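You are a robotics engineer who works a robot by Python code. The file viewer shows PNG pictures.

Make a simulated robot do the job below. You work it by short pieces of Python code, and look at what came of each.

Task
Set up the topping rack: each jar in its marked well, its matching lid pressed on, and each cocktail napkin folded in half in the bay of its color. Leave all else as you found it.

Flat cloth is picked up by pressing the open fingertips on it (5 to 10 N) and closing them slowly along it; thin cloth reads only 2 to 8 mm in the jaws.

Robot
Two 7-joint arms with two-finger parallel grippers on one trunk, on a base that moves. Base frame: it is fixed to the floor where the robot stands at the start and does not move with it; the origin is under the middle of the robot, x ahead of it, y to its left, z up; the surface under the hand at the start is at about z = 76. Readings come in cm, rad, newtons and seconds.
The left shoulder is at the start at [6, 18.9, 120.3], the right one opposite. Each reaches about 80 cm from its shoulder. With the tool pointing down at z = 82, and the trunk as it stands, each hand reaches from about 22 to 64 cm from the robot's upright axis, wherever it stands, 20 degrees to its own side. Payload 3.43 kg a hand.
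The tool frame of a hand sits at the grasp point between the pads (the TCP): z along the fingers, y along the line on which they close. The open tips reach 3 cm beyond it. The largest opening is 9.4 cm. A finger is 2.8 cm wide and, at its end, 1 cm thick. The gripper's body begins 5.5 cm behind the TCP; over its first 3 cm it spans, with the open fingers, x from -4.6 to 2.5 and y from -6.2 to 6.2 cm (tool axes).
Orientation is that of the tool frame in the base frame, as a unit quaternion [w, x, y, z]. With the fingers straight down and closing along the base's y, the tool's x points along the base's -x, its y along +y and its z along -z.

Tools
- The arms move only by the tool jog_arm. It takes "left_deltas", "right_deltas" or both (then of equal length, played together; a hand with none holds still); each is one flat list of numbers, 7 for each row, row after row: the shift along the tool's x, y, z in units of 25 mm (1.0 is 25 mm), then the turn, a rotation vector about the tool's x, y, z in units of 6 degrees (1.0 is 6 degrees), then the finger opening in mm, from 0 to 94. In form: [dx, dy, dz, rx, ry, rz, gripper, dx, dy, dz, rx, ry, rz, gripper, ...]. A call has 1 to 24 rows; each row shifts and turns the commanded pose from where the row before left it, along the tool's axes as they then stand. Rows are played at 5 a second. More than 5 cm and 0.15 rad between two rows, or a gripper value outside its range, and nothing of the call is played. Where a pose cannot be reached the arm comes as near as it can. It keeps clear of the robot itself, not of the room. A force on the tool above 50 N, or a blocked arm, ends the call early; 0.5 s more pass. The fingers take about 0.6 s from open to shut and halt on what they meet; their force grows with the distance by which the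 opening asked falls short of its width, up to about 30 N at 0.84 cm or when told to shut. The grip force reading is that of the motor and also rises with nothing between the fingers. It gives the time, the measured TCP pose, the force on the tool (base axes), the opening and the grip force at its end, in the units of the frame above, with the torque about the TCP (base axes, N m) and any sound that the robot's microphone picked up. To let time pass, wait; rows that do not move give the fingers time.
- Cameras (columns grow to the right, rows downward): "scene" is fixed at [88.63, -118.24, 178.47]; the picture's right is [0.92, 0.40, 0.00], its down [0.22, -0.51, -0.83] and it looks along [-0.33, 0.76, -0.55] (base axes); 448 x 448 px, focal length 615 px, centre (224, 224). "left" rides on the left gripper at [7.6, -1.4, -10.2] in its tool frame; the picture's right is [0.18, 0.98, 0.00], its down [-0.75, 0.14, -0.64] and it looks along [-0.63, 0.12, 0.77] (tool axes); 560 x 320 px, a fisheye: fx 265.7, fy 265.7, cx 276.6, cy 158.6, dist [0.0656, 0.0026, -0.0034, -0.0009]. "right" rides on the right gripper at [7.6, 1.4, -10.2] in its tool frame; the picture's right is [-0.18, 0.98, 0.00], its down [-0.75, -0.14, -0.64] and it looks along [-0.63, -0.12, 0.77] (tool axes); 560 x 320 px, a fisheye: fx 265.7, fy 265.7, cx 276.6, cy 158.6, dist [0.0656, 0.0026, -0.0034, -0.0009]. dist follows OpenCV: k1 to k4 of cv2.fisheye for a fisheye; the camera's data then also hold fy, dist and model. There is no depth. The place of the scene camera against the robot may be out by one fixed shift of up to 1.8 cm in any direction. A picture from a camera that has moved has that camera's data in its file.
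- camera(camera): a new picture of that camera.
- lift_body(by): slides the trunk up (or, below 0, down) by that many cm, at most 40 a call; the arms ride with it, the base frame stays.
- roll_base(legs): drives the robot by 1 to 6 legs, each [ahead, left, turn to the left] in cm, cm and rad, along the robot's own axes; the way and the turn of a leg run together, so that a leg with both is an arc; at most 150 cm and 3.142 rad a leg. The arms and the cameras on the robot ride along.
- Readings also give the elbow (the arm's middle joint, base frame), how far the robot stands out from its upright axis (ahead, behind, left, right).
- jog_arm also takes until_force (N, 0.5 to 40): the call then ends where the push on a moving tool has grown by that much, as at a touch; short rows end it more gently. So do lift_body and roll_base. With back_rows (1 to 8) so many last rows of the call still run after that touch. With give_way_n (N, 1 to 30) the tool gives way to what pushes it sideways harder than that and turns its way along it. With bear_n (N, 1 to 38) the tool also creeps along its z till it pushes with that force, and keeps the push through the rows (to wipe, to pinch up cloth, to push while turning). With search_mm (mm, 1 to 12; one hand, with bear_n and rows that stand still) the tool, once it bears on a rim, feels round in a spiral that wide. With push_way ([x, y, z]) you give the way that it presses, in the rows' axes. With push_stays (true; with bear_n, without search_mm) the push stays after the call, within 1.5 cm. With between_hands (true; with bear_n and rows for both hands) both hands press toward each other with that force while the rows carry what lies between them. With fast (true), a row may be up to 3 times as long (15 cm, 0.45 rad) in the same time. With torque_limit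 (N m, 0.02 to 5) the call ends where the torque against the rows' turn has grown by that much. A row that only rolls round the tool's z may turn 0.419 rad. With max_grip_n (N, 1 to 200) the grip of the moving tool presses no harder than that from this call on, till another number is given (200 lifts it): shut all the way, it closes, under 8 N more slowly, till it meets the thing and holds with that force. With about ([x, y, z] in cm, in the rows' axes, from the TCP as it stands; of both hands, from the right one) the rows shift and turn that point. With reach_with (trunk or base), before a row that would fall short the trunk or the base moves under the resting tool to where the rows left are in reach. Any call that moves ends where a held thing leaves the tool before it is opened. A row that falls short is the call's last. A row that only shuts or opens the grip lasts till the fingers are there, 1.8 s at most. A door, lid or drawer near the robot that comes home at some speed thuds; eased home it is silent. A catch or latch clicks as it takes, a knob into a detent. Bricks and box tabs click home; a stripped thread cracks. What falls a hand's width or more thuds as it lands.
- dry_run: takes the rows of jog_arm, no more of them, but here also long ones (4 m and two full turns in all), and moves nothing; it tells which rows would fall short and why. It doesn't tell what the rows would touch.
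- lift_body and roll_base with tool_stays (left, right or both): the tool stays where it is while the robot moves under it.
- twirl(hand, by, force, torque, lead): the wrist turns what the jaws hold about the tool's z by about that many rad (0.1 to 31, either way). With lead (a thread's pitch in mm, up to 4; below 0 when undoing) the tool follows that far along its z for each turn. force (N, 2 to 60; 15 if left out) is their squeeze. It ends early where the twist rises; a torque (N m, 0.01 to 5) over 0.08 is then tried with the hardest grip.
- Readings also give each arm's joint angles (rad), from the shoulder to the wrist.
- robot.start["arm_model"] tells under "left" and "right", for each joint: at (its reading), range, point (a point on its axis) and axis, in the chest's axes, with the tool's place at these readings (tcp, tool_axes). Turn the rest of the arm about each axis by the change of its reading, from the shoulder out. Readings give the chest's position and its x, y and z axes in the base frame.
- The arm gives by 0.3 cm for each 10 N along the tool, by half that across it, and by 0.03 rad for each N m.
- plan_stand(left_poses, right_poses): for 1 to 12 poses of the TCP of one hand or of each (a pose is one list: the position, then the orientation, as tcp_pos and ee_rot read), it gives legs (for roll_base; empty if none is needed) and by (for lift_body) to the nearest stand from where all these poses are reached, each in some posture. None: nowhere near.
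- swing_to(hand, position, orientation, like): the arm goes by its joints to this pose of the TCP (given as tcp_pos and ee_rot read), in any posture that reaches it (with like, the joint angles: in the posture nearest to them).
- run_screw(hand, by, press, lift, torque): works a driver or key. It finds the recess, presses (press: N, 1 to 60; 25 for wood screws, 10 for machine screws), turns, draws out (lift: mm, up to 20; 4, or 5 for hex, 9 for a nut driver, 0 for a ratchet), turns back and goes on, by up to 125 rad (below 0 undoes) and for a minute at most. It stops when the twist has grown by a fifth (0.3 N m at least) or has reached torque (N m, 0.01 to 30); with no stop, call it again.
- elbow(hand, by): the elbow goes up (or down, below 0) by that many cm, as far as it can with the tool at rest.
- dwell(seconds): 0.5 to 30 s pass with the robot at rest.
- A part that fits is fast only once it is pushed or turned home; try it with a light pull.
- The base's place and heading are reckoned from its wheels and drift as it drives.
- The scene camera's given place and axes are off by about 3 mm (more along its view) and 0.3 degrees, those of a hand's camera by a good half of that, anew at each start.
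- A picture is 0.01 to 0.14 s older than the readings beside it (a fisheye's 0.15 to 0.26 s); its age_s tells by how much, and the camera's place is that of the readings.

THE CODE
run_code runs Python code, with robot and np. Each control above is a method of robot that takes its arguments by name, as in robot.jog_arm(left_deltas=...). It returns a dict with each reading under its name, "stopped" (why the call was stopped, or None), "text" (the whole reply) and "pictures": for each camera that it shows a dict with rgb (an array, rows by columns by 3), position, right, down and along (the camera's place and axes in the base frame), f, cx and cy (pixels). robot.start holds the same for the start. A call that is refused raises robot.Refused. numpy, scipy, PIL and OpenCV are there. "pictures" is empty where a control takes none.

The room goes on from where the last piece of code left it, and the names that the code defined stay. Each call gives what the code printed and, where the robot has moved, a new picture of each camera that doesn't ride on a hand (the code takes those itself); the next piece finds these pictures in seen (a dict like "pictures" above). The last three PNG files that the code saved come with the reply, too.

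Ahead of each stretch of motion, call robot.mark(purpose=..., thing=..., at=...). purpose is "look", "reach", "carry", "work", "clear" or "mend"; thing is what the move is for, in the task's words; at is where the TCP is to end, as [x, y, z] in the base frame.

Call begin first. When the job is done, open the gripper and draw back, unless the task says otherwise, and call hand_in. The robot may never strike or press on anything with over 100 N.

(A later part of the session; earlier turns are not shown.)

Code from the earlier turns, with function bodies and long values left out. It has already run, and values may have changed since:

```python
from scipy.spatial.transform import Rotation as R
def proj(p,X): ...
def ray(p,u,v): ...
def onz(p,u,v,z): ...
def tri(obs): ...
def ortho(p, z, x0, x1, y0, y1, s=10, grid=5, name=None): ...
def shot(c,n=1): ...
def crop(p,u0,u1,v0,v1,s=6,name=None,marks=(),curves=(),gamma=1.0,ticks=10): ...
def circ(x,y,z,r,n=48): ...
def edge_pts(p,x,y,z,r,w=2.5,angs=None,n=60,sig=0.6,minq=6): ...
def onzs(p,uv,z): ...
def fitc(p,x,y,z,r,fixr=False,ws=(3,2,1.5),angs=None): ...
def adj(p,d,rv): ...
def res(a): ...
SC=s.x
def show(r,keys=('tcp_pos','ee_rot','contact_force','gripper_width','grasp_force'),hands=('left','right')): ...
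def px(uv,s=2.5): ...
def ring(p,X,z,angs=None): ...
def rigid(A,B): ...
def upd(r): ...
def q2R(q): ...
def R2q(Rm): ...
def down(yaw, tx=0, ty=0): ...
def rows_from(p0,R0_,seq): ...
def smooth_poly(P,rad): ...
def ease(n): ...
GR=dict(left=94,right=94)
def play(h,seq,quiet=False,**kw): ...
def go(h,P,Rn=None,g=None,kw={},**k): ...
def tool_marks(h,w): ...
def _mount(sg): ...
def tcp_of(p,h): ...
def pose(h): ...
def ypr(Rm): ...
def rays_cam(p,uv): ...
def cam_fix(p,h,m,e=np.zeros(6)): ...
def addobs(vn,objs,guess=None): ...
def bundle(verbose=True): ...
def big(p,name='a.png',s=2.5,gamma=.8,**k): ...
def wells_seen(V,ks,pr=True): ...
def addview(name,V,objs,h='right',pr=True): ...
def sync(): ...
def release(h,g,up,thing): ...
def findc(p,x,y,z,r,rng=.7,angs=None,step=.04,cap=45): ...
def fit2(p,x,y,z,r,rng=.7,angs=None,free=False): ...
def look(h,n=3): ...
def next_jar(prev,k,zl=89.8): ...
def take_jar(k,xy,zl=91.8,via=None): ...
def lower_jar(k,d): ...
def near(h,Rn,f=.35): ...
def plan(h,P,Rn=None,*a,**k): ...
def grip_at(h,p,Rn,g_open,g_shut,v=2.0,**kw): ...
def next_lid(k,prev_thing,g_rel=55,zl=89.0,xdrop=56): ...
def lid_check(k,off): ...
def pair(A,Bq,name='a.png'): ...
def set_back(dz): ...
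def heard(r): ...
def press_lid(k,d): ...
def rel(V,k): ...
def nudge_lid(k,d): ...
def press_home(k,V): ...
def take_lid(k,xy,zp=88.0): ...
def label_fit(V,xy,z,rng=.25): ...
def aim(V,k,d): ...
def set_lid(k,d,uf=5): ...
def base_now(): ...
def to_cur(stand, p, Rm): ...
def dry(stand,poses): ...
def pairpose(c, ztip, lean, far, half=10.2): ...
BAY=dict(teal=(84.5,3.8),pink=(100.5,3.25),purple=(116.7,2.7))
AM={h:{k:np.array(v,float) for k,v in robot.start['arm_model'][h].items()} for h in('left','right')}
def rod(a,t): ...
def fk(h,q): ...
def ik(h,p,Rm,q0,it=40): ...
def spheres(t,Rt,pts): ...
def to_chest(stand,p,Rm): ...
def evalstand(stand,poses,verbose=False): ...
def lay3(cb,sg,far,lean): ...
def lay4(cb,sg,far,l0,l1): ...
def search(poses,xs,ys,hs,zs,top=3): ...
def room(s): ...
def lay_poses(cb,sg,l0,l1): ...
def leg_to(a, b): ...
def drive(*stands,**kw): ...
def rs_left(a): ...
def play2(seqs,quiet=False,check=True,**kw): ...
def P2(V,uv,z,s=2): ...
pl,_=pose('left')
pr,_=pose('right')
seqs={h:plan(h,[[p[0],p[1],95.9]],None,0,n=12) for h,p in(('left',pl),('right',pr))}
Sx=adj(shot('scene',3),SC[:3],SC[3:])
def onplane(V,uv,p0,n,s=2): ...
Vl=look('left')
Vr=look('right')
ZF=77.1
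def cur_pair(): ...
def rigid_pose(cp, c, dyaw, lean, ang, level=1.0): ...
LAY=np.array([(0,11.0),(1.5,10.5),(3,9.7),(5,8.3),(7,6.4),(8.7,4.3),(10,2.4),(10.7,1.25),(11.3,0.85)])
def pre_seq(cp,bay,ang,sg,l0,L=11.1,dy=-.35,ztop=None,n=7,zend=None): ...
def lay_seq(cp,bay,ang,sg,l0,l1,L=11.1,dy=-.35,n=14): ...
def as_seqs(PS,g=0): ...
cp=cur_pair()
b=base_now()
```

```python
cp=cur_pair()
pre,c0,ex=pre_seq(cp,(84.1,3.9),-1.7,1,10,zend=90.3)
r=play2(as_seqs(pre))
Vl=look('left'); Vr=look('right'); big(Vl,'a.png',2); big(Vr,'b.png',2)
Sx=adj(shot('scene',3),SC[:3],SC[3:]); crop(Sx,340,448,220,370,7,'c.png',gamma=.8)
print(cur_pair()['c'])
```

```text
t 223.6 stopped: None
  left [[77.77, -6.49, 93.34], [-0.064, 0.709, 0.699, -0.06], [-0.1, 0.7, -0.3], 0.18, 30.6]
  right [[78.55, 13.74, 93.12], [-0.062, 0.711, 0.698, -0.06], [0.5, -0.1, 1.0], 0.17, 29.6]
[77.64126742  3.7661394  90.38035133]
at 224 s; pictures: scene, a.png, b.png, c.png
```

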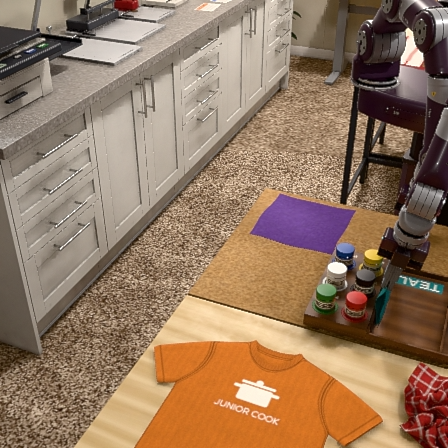

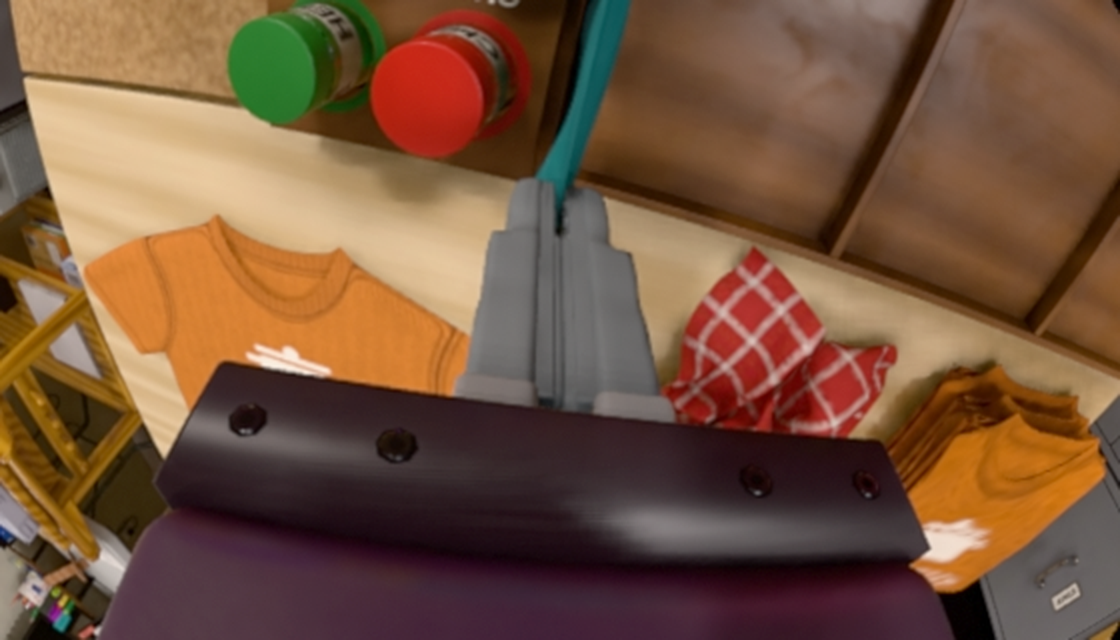

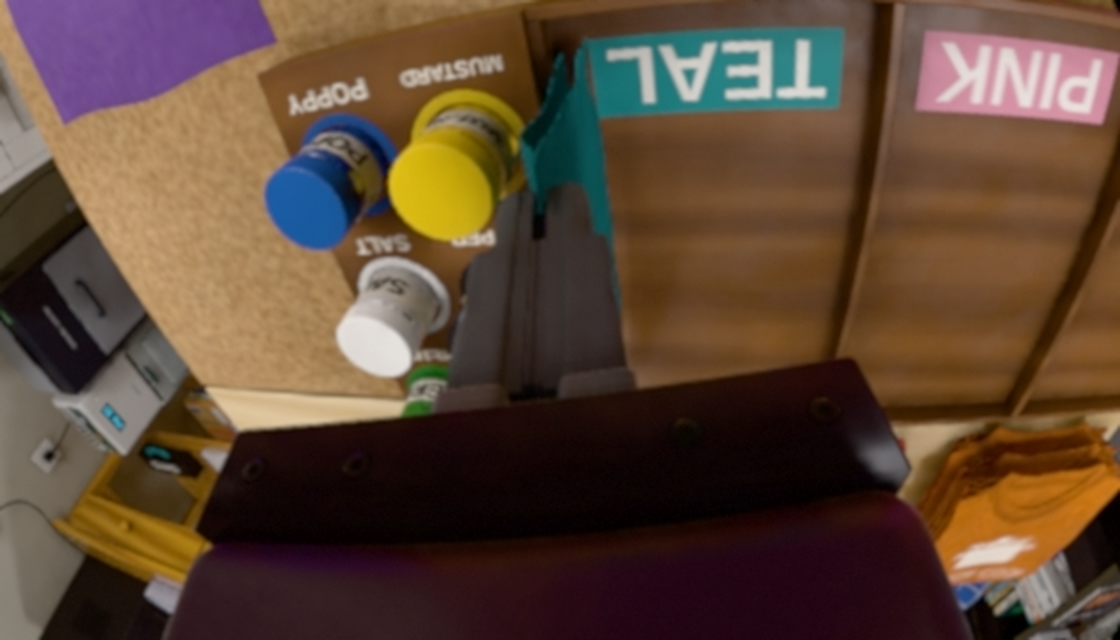

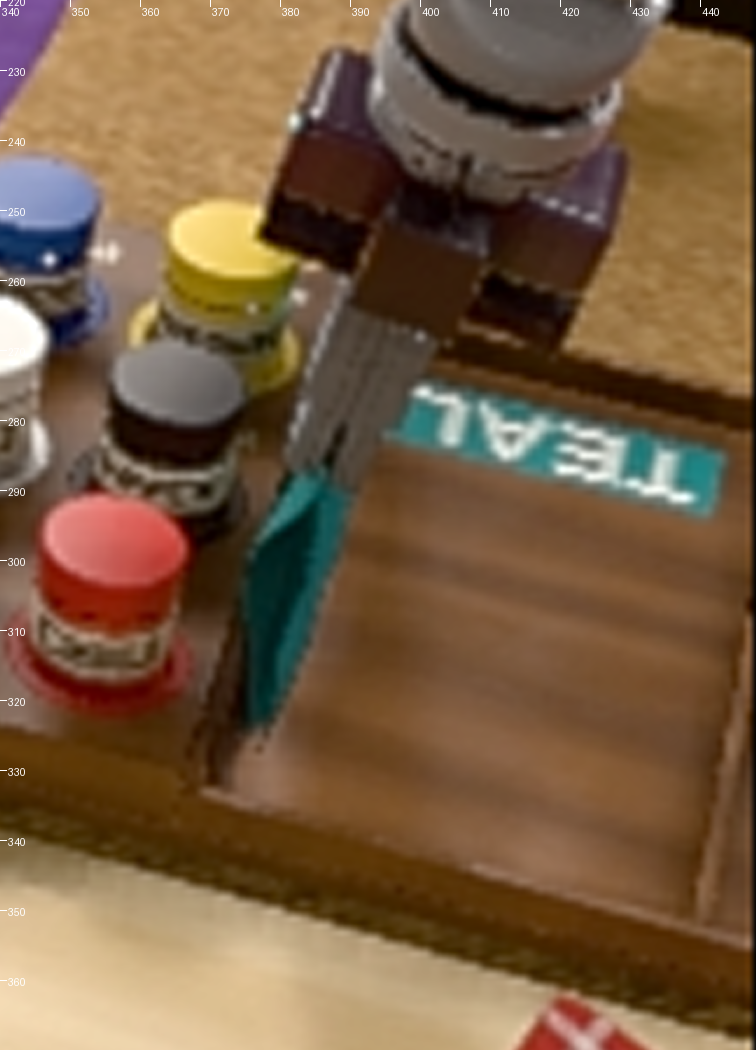

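```python
def lay_path(cp,bay,ang,sg,dlean,L=11.1,dy=-.35,n=16,zend=.85,xend=4.95):
    ex=R.from_euler('z',ang,degrees=True).apply([1,0,0]); ey=R.from_euler('z',ang,degrees=True).apply([0,1,0])
    end=np.r_[bay,0]+dy*ey+sg*xend*ex; c0=cp['c']; trav=(end-c0)@ex*sg; side=(end-c0)@ey
    C=np.r_[[(0,c0[2]-ZF)],[(0,L+.4)],LAY*[trav/11.3,1]]; C[2:-2,1]*=L/11.1; C[-1,1]=zend; C[-2,1]=zend+.4
    s=np.r_[0,np.cumsum(np.linalg.norm(np.diff(C,axis=0),axis=1))]; out=[]
    for f in ease(n):
        u,w=np.interp(f*s[-1],s,C[:,0]),np.interp(f*s[-1],s,C[:,1]); c=c0+sg*u*ex+side*min(1,f*6)*ey; c[2]=ZF+w
        out.append(rigid_pose(cp,c,(ang-cp['ang'])*min(1,f*6),sg*dlean*f,ang))
    print('travel',trav,'side',side); return out
cp=cur_pair(); lay=lay_path(cp,(83.7,3.9),-1.7,1,12)
robot.mark(purpose='carry',thing='teal napkin',at=[float(v) for v in lay[-1]['right'][0]])
r=play2(as_seqs(lay))
Vl=look('left'); Vr=look('right'); big(Vl,'a.png',2); big(Vr,'b.png',2)
Sx=adj(shot('scene',3),SC[:3],SC[3:]); crop(Sx,340,448,220,370,7,'c.png',gamma=.8)
print(cur_pair()['c'])
```

```text
travel 11.002094751572917 side -0.036458474225109984
t 228.0 stopped: None
  left [[89.54, -7.17, 80.55], [-0.141, 0.696, 0.691, -0.133], [0.8, 2.9, 0.6], 0.18, 29.8]
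  right [[90.09, 13.49, 80.66], [-0.14, 0.698, 0.69, -0.132], [0.6, -2.5, -0.1], 0.17, 30.2]
[88.75675301  3.31250158 77.91312729]
at 228 s; pictures: scene, a.png, b.png, c.png
```

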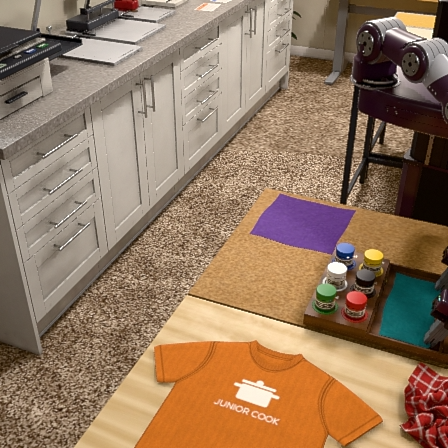

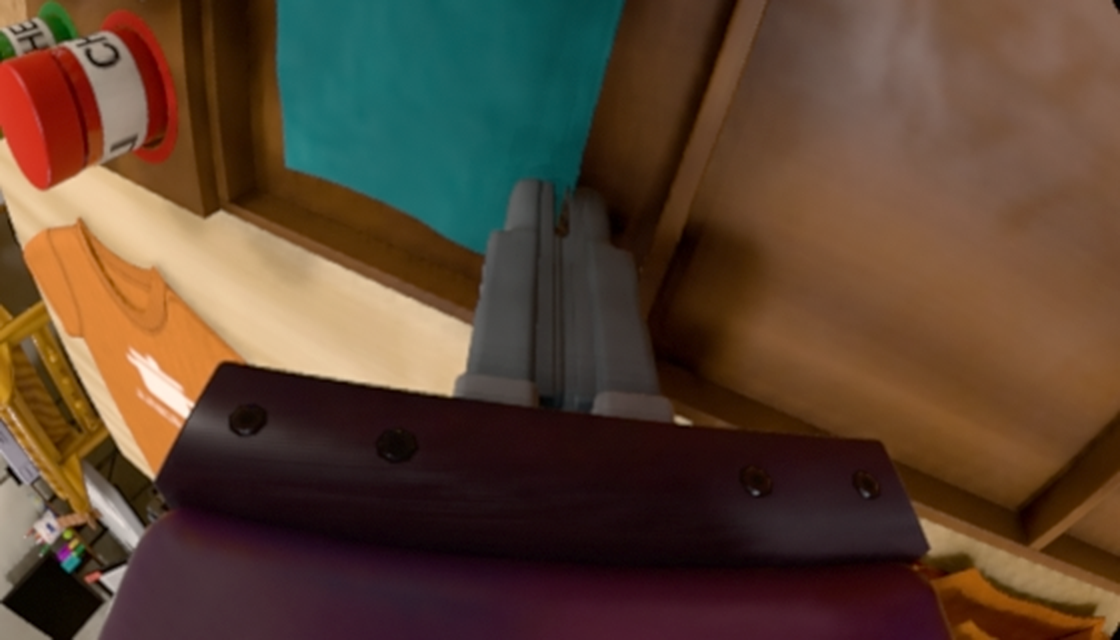

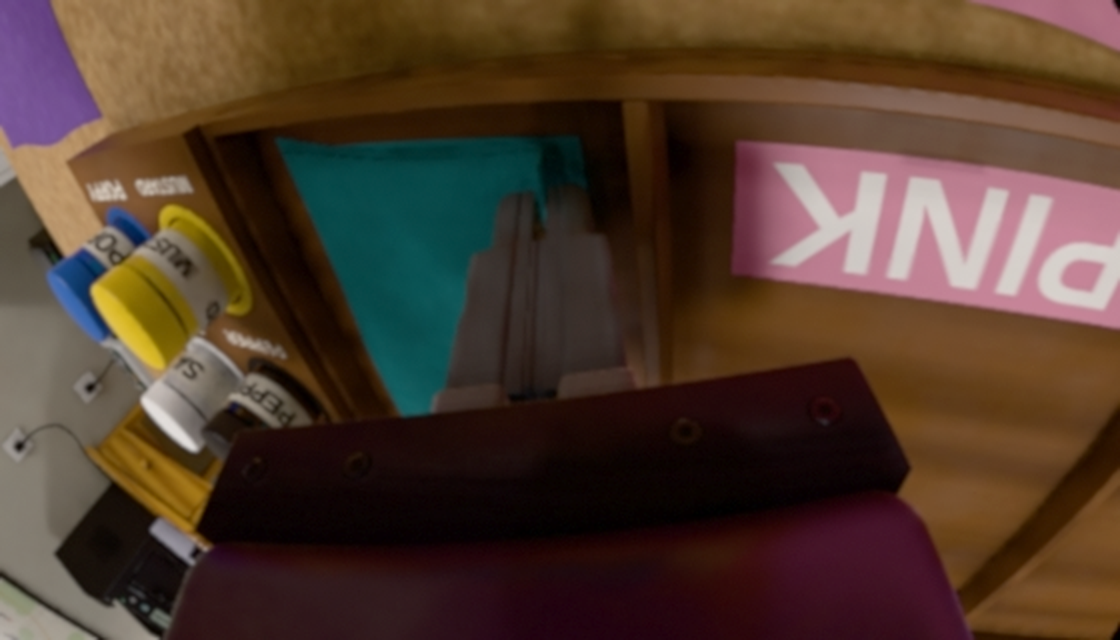

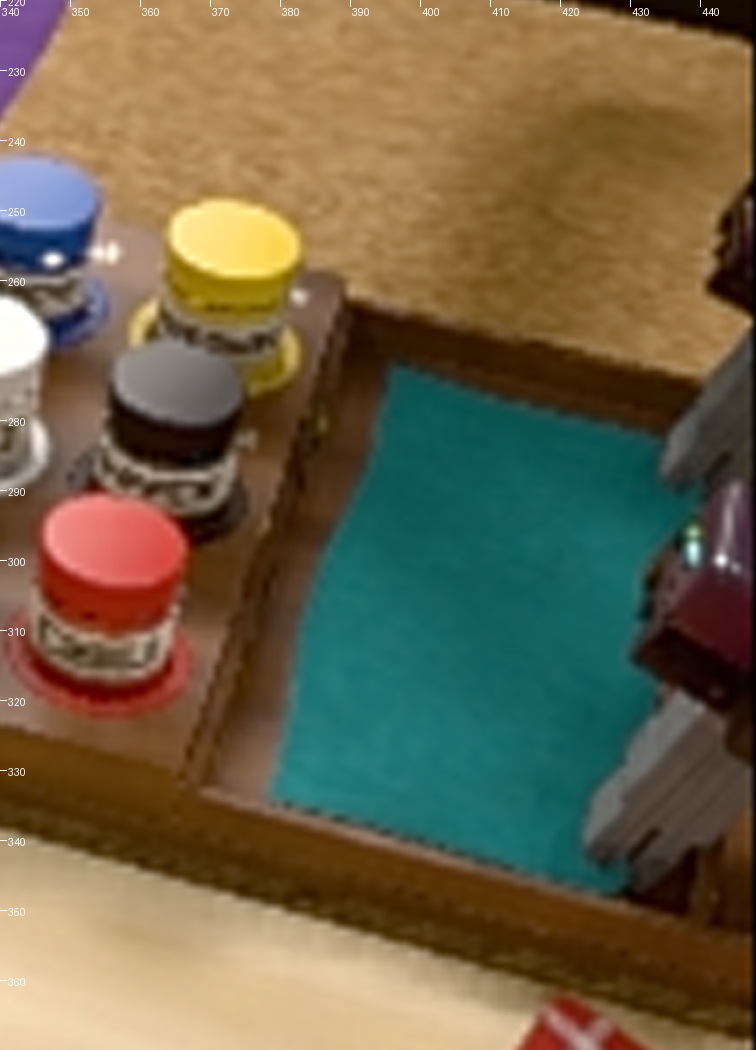

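```python
def let_go(thing,zup=92,yaw=None):
    seqs={}
    for h in AM:
        p,Rm=pose(h); ax=Rm.apply([0,0,-1]); s=[(p,Rm,6),(p+.15*ax,Rm,11),(p+.5*ax,Rm,14),(p+1.2*ax,Rm,16),(p+2.2*ax,Rm,18),(p+3.5*ax,Rm,22)]
        Rn=down(ypr(Rm)[0] if yaw is None else yaw); rv=(Rm.inv()*Rn).as_rotvec(); a=s[-1][0]; e=np.array([a[0],a[1],zup])
        for f in(.2,.42,.63,.81,.93,1): s.append((a+(e-a)*f,Rm*R.from_rotvec(rv*f),22+22*f))
        seqs[h]=s
    robot.mark(purpose='clear',thing=thing,at=[float(v) for v in seqs['right'][-1][0]])
    return play2(seqs)
r=let_go('teal napkin',yaw=-91)
Vl=look('left'); Vr=look('right')
ortho(Vr,77.3,70,100,-15,22,28,name='a.png',grid=0); ortho(Vl,77.3,70,100,-15,10,28,name='b.png',grid=0)
Sx=adj(shot('scene',4),SC[:3],SC[3:]); crop(Sx,340,448,220,370,7,'c.png',gamma=.8)
```

```text
t 231.5 stopped: None
  left [[90.83, -7.13, 92.11], [0.001, 0.71, 0.704, 0.002], [-0.5, 0.5, 0.7], 4.44, 0.0]
  right [[91.34, 13.43, 91.81], [0.0, 0.713, 0.701, 0.002], [0.3, 0.7, -0.3], 4.4, 0.1]
at 232 s; pictures: scene, a.png, b.png, c.png
```

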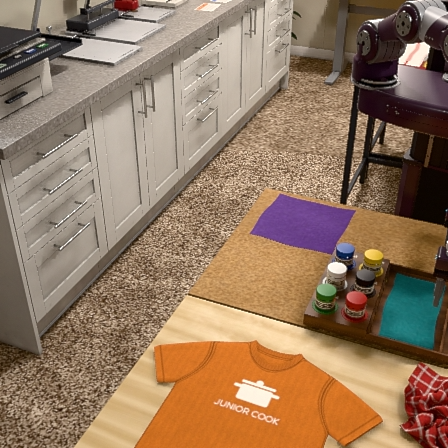

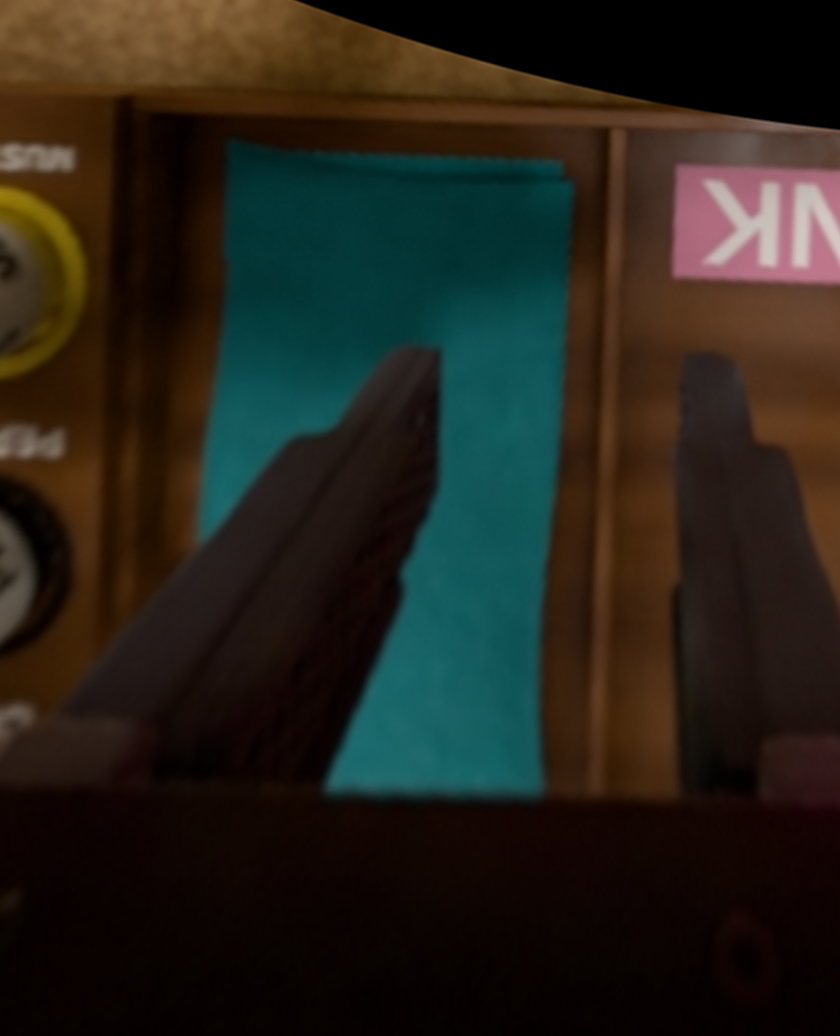

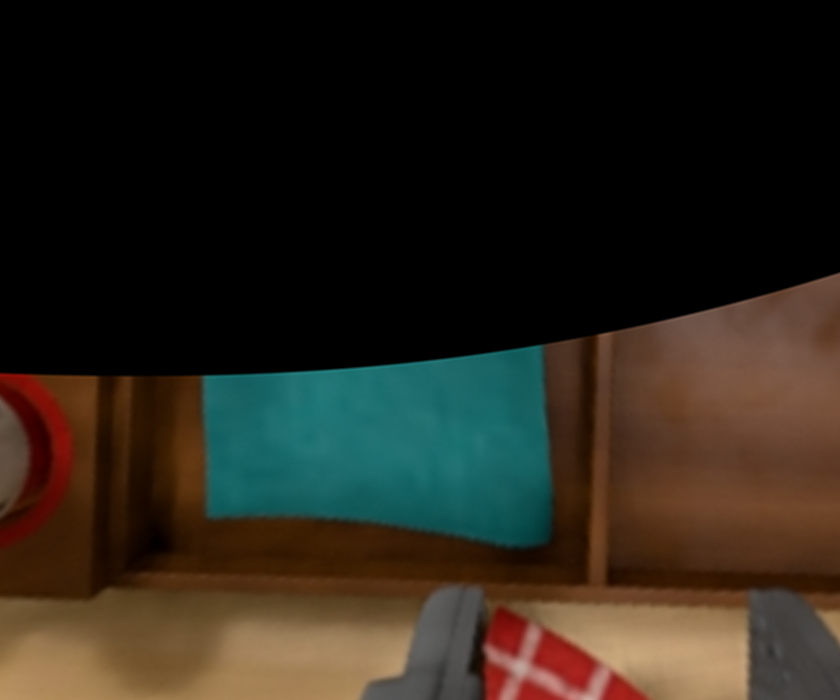

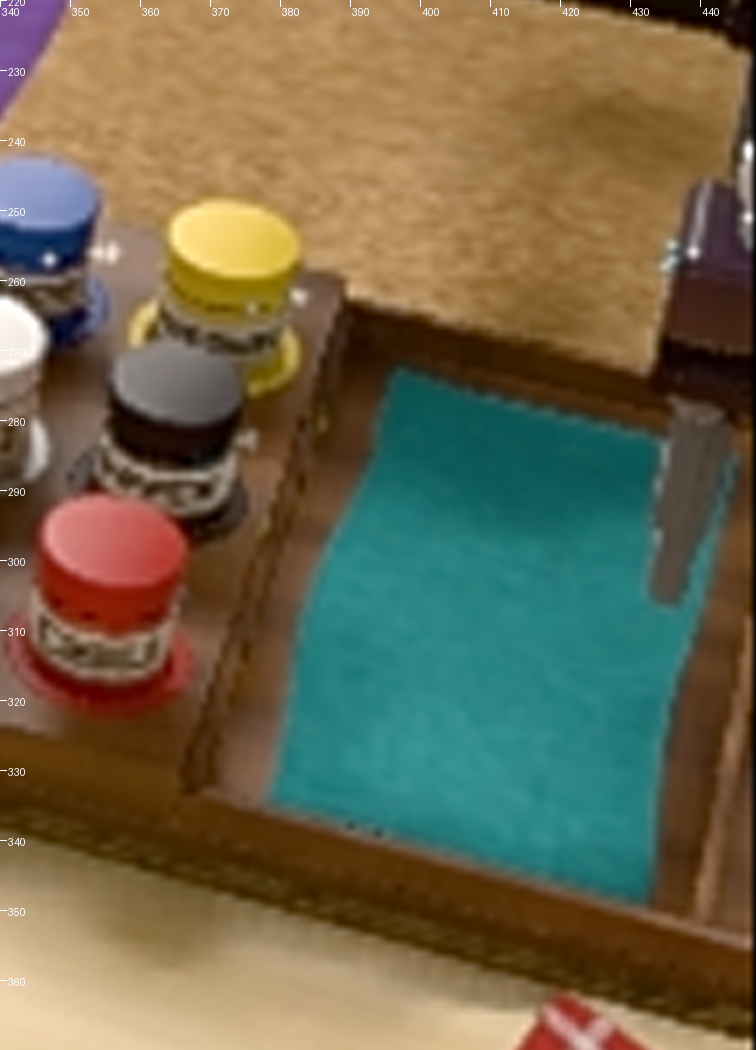

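```python
for s in[(94,76,-102,0),(96,76,-102,0),(96,75,-104,0),(98,76,-103,0),(100,76,-103,0),(92,77,-98,0)]:
    P_=[pairpose((108.4,31.7),z,0,'left') for z in(88,82,76,84,93)]; s9=(*s[:3],9)
    print(s,[float(v) for v in evalstand(s9,P_)],dry(s,P_).replace('\n',' | ')[:200])
for s in[(85,46,-102,0),(87,47,-102,0),(83,47,-102,0),(88,46,-100,0),(88,47,-104,0)]:
    P_=lay_poses((99.8,3.4),-1,12,22); s9=(*s[:3],9)
    print(s,[float(v) for v in evalstand(s9,P_)],dry(s,P_).replace('\n',' | ')[:200])
```

```text
(94, 76, -102, 0) [0.0, 0.4, 2.8, 55.9] right hand would fall short: row 5 (row 5: the arm would meet the other arm; short by 2.6 cm and 0.0 rad; the last pose is in reach with the trunk moved by 5.0 cm; with reach_with the robot looks for 
(96, 76, -102, 0) [0.0, 0.44, 2.9, 54.7] every row is in reach
(96, 75, -104, 0) [0.0, 0.45, 2.9, 54.6] every row is in reach
(98, 76, -103, 0) [0.0, 0.47, 3.1, 54.1] every row is in reach
(100, 76, -103, 0) [0.0, 0.46, 3.1, 54.4] every row is in reach
(92, 77, -98, 0) [0.0, 0.36, 2.5, 56.9] every row is in reach
(85, 46, -102, 0) [0.0, 0.28, 2.5, 54.3] every row is in reach
(87, 47, -102, 0) [0.0, 0.21, 3.0, 55.7] every row is in reach
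(83, 47, -102, 0) [0.0, 0.28, 2.5, 54.5] every row is in reach
(88, 46, -100, 0) [0.0, 0.2, 2.6, 55.8] every row is in reach
(88, 47, -104, 0) [0.0, 0.22, 3.0, 55.4] every row is in reach
at 232 s; pictures: scene
```

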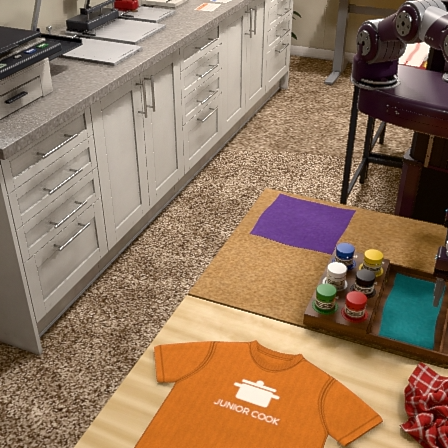

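```python
robot.mark(purpose='reach',thing='pink napkin',at=[109.3,41.5,79])
r=drive((97,76,-103))
Vl=look('left'); Vr=look('right'); print(Vl['tcp'].round(2),Vr['tcp'].round(2))
ortho(Vr,76.1,85,135,15,55,22,name='b.png'); ortho(Vl,76.1,85,135,0,40,22,name='c.png')
```

```text
t 234.2 stopped: None
  left [[103.93, 24.31, 92.15], [0.0, 0.722, 0.692, 0.001], [0.3, 0.1, 0.1], 4.44, 0.1]
  right [[105.21, 44.64, 91.76], [0.0, 0.725, 0.689, 0.001], [-0.9, -0.1, 0.4], 4.4, 0.2]
base [96.62 76.95] -102.7 []
[103.97  24.41  92.18] [105.26  44.9   91.96]
at 234 s; pictures: scene, b.png, c.png
```

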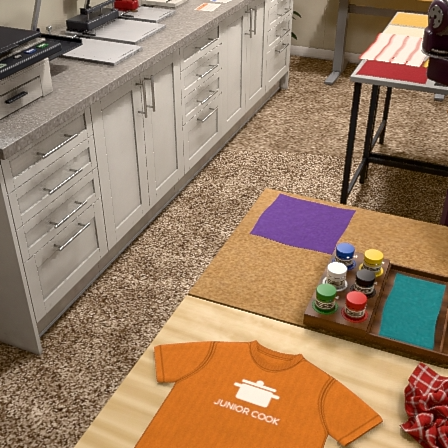

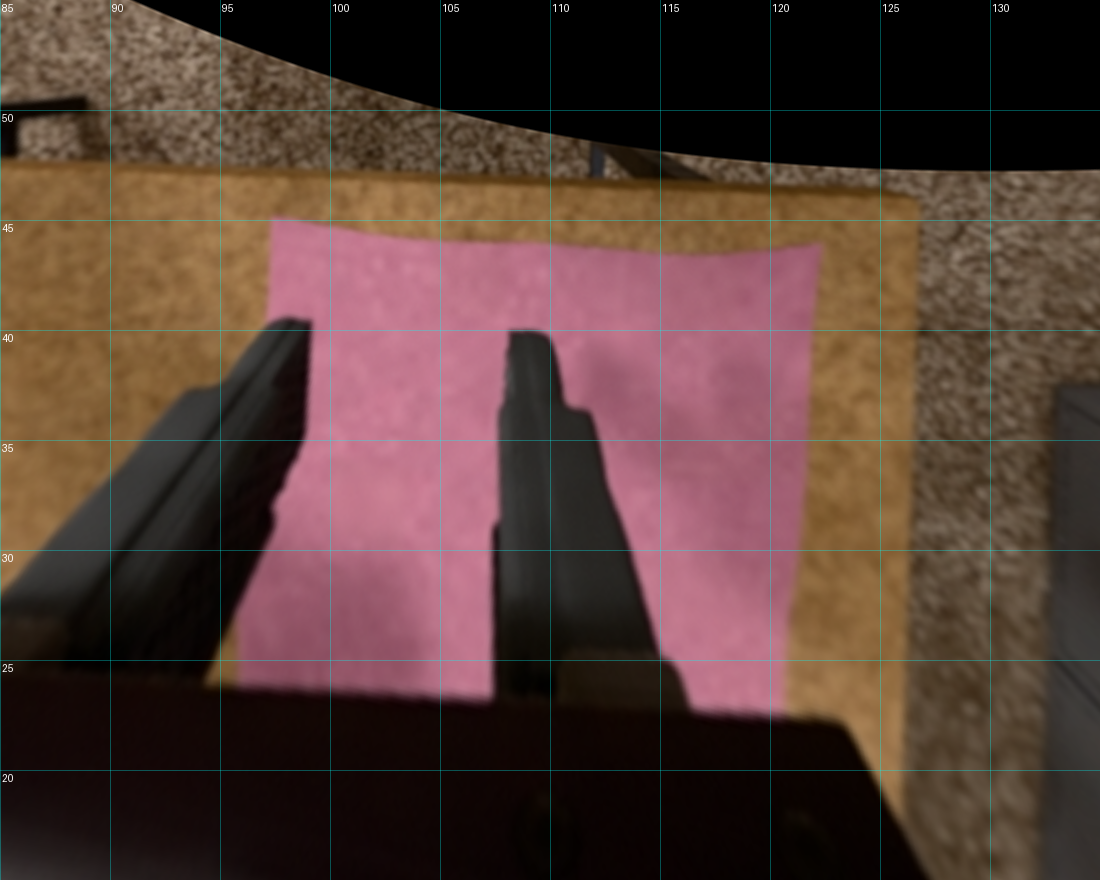

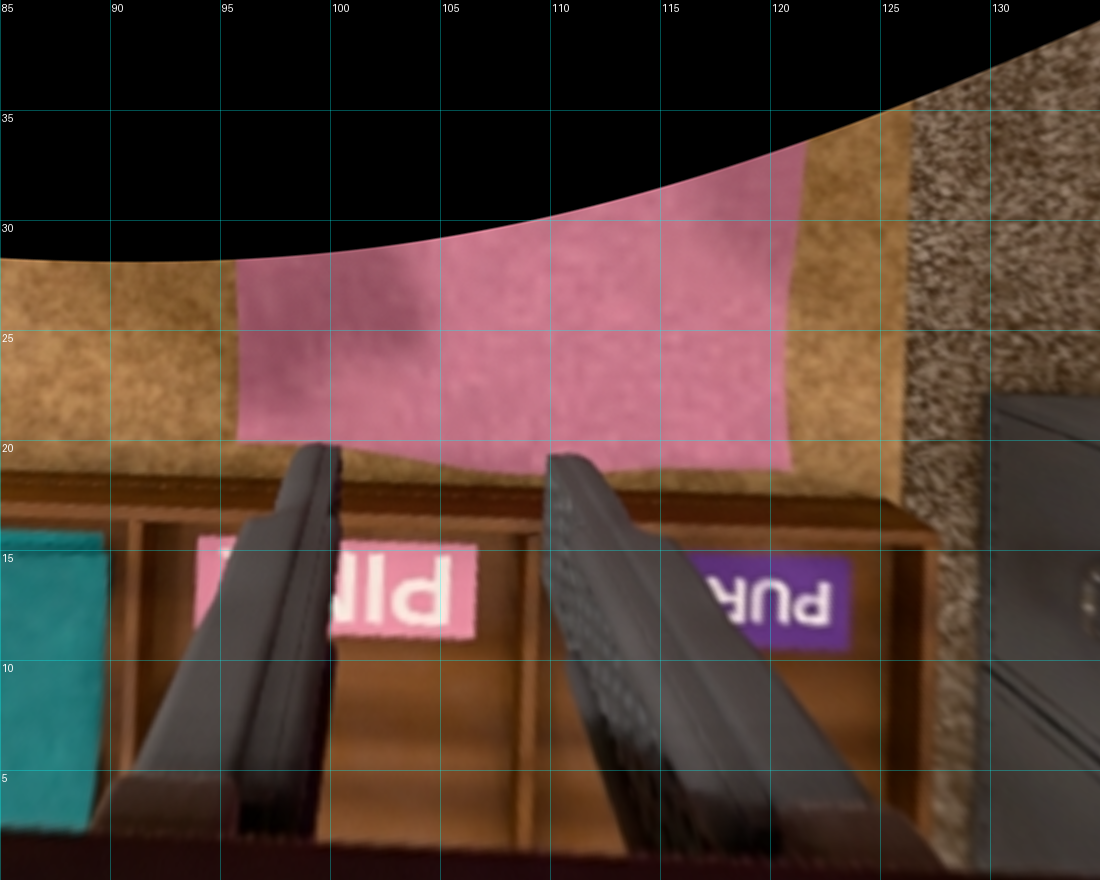

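```python
def pinch(thing,PK,yaw):
    RP=down(yaw); robot.mark(purpose='reach',thing=thing,at=[*map(float,PK['right']),79.2])
    play2({h:plan(h,[[*PK[h],83.5],[*PK[h],79.45]],RP,44,n=11,rad=2.5,rspan=(0,.7)) for h in PK})
    robot.mark(purpose='work',thing=thing,at=[*map(float,PK['right']),79.1])
    z=[0,0,0,0,0,0,44]*4
    r=upd(robot.jog_arm(left_deltas=z,right_deltas=z,bear_n=7)); show(r,keys=('tcp_pos','contact_force','gripper_width'))
    if min(r['left_contact_force'][2],r['right_contact_force'][2])<4.5: raise Exception('light touch')
    z=[]
    for g in list(np.linspace(40,0,11))+[0]: z+=[0,0,0,0,0,0,float(g)]
    r=upd(robot.jog_arm(left_deltas=z,right_deltas=z,bear_n=7)); show(r,keys=('tcp_pos','contact_force','gripper_width','grasp_force')); GR.update(left=0,right=0)
    Vl=look('left'); Vr=look('right'); big(Vl,'a.png',2); big(Vr,'b.png',2); return Vl,Vr
Vl,Vr=pinch('pink napkin',dict(left=np.array([108.3,21.1]),right=np.array([109.72,41.5])),-93.5)
```

```text
t 236.9 stopped: None
  left [[108.16, 20.91, 79.16], [0.0, 0.728, 0.686, 0.003], [0.5, 0.7, 0.4], 4.44, 0.0]
  right [[109.64, 41.2, 79.1], [0.001, 0.728, 0.686, 0.0], [0.5, 0.7, 0.0], 4.4, 0.1]
t 237.9 stopped: None
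  left [[108.15, 20.86, 79.11], [-0.7, 3.9, 8.4], 4.44]
  right [[109.65, 41.22, 79.06], [2.1, -1.3, 8.5], 4.36]
t 245.4 stopped: None
  left [[108.18, 20.82, 79.11], [0.9, 0.8, 7.4], 0.16, 30.0]
  right [[109.66, 41.15, 79.13], [0.0, -1.7, 5.1], 0.61, 8.7]
at 245 s; pictures: scene, a.png, b.png
```

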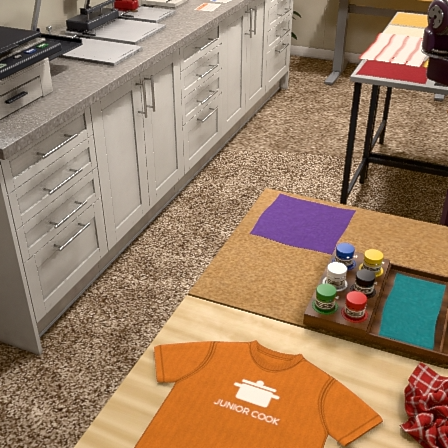

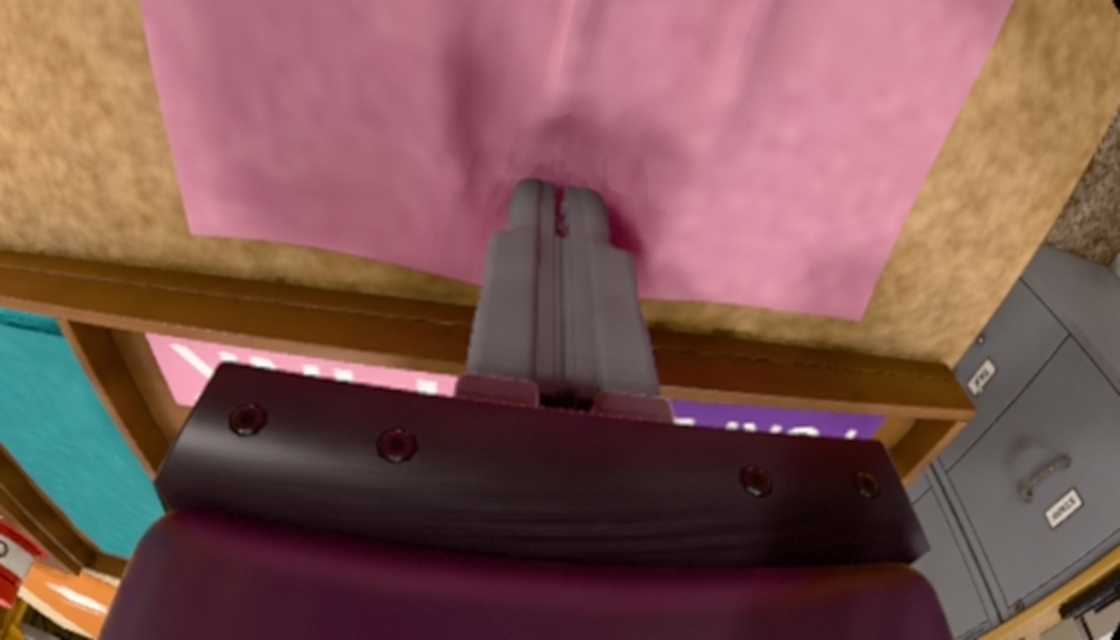

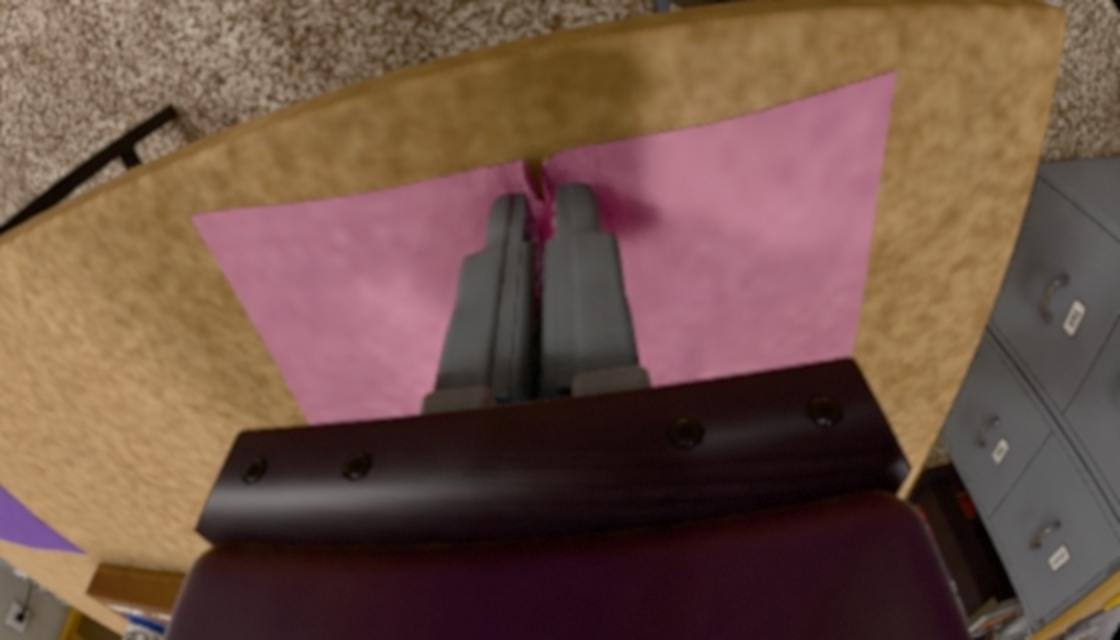

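```python
for V_,cs in((Vl,[(190,233),(862,320)]),(Vr,[(191,215),(895,70)])):
    X=[P2(V_,c,76.1) for c in cs]; print(V_['tcp'].round(2),[x.round(2) for x in X],[round(float((x-V_['tcp'])@V_['Rt'].apply([0,1,0])),2) for x in X])
Vl=look('left',4); Vr=look('right',4)
crop(Vl,200,360,0,160,7,'a.png',gamma=.8); crop(Vr,200,360,40,200,7,'b.png',gamma=.8)
```

```text
[108.26  20.98  79.21] [array([96.73, 19.68, 76.1 ]), array([119.58,  18.82,  76.1 ])] [-11.42, 11.44]
[109.73  41.38  79.34] [array([98.75, 45.03, 76.1 ]), array([120.21,  44.31,  76.1 ])] [-11.18, 10.28]
at 245 s; pictures: a.png, b.png
```

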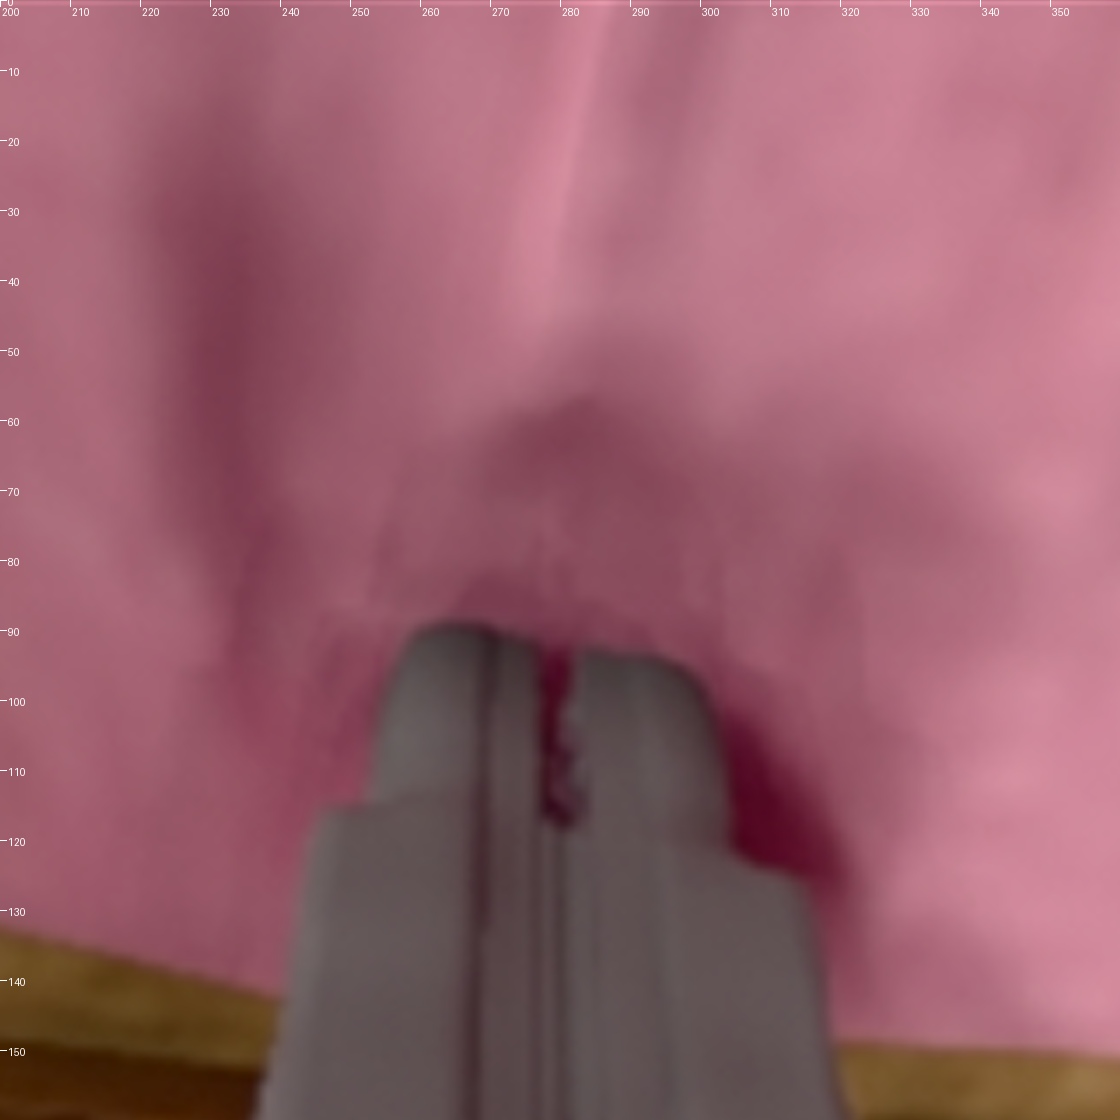

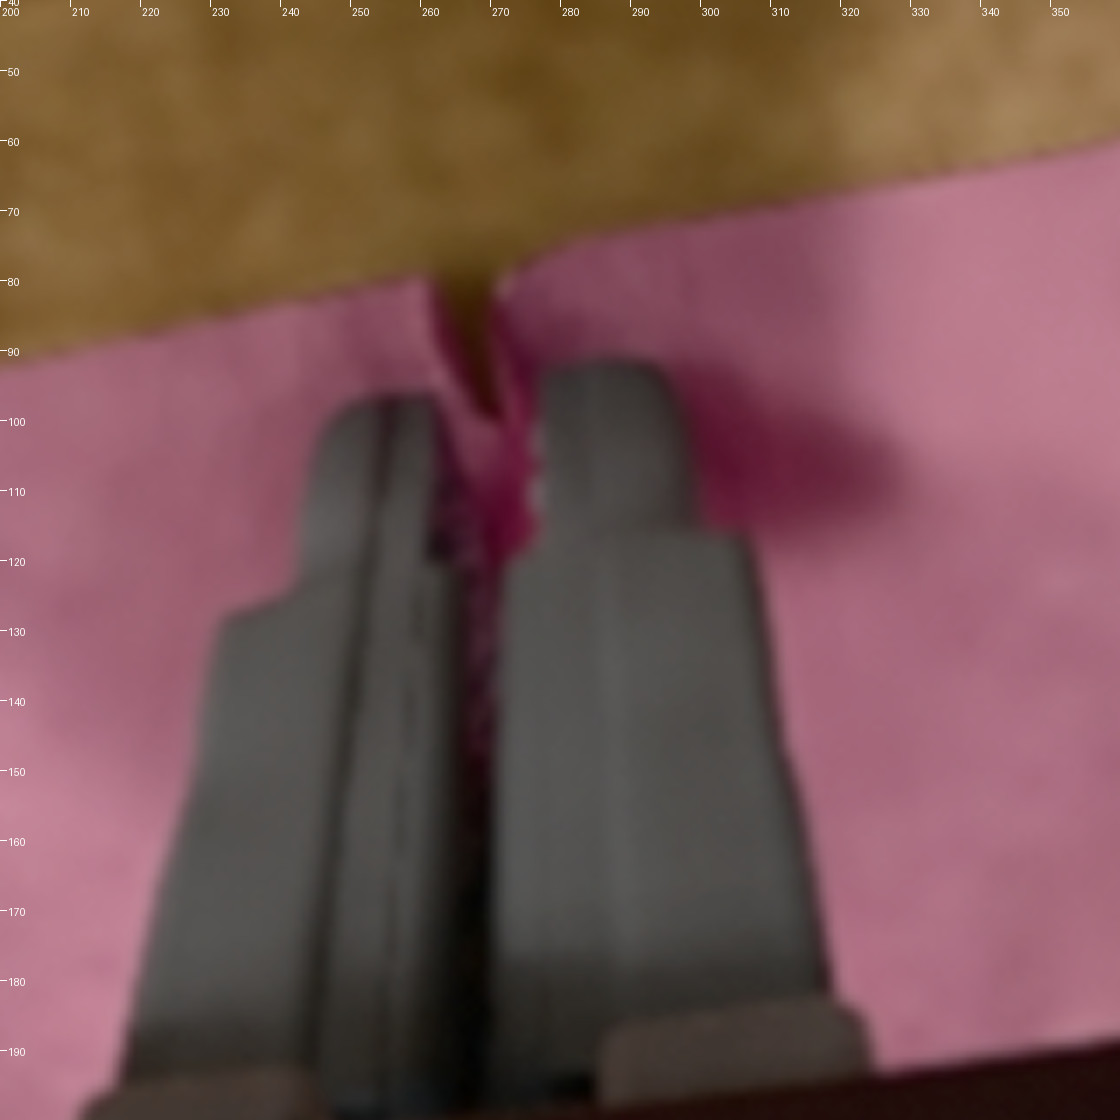

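```python
pl,Rl=pose('left'); pr,Rr=pose('right')
robot.mark(purpose='work',thing='pink napkin',at=[float(pr[0]),float(pr[1]),95.9])
seqs={h:[(p+[0,0,dz],Rm,0) for dz in(.2,.35,.5,.8,1.4,2.2,3.0,3.4)] for h,p,Rm in(('left',pl,Rl),('right',pr,Rr))}
r=play2(seqs)
Vl=look('left'); Vr=look('right'); big(Vl,'a.png',2); big(Vr,'b.png',2)
```

```text
t 247.4 stopped: None
  left [[108.22, 20.87, 82.23], [-0.001, 0.729, 0.685, 0.0], [0.5, 1.7, 0.4], 0.16, 30.0]
  right [[109.64, 41.21, 82.39], [-0.003, 0.728, 0.686, -0.001], [-0.7, -1.4, -0.7], 0.17, 30.4]
at 247 s; pictures: scene, a.png, b.png
```

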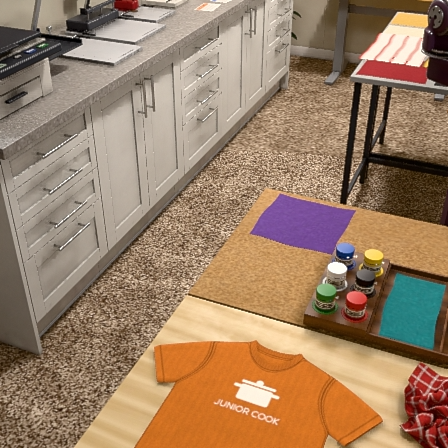

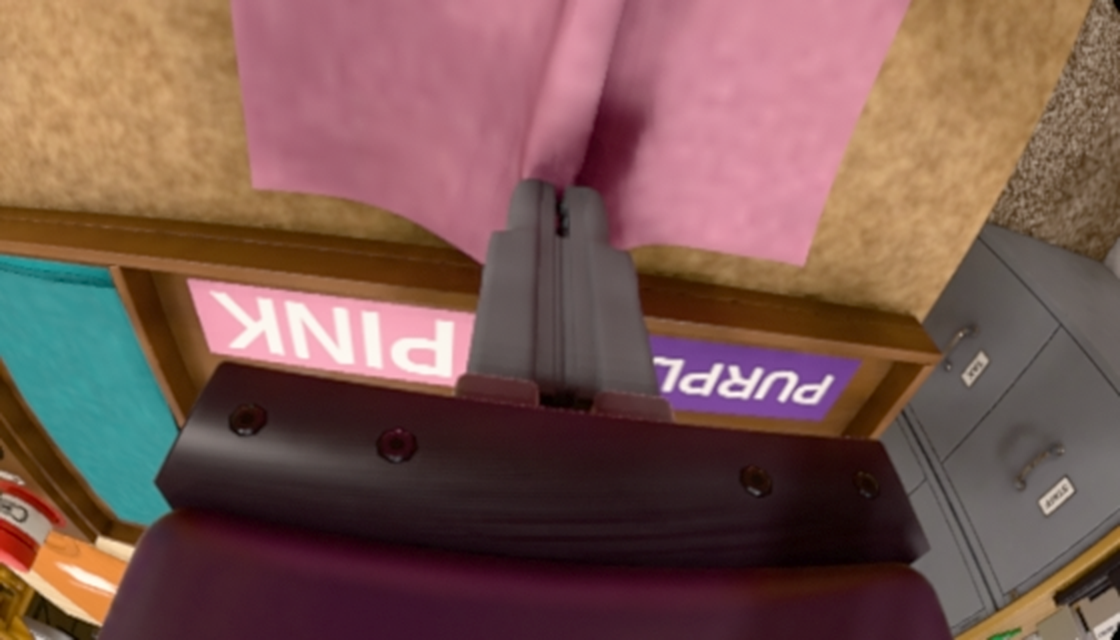

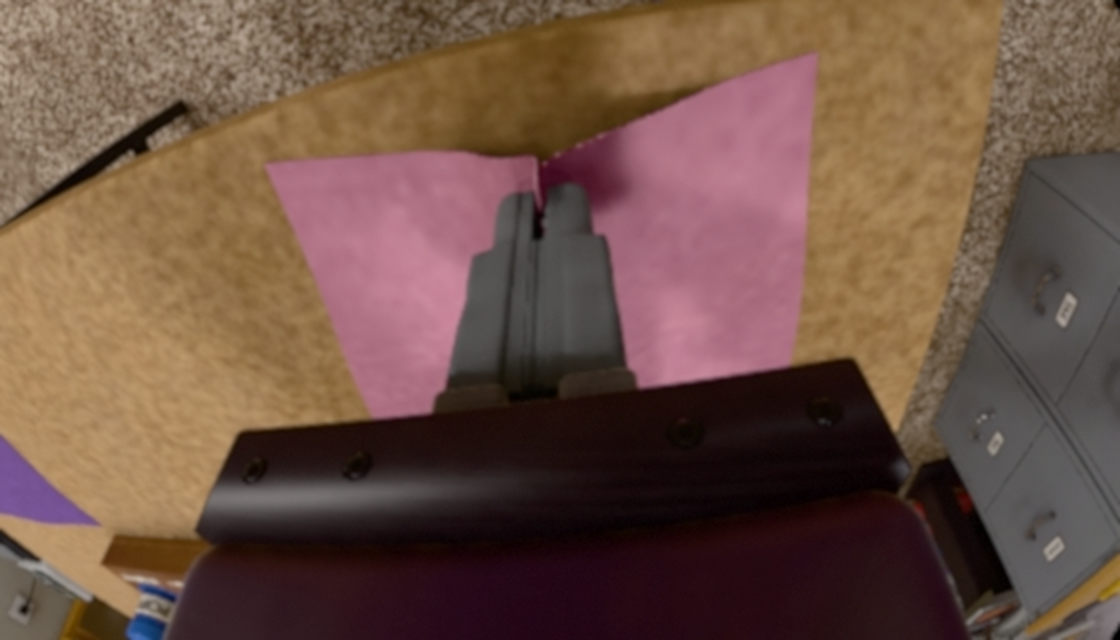

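```python
for V_,cs in((Vl,[(252,188),(806,265)]),(Vr,[(265,164),(818,52)])):
    X=[P2(V_,c,76.1) for c in cs]; print(V_['tcp'].round(2),[x.round(2) for x in X],[round(float((x-V_['tcp'])@V_['Rt'].apply([0,1,0])),2) for x in X])
seqs={h:plan(h,[[*pose(h)[0][:2],96.0]],None,0,n=10) for h in AM}
r=play2(seqs)
Vl=look('left'); Vr=look('right'); big(Vl,'a.png',2); big(Vr,'b.png',2); cp=cur_pair(); print(cp['c'],cp['ang'],base_now())
```

```text
[108.05  20.85  82.11] [array([97.44, 19.71, 76.1 ]), array([118.12,  18.9 ,  76.1 ])] [-10.51, 10.18]
[109.74  41.45  82.51] [array([100.06,  44.97,  76.1 ]), array([119.25,  44.24,  76.1 ])] [-9.85, 9.35]
t 250.0 stopped: None
  left [[108.37, 20.89, 96.21], [-0.001, 0.729, 0.684, 0.0], [0.0, 0.2, 0.6], 0.16, 29.4]
  right [[109.67, 41.11, 95.74], [-0.003, 0.728, 0.686, 0.0], [0.5, -1.1, 0.4], 0.17, 30.1]
[109.04182847  31.16938244  93.01580031] -4.298090731635938 [96.61  76.94  -1.792]
at 250 s; pictures: scene, a.png, b.png
```

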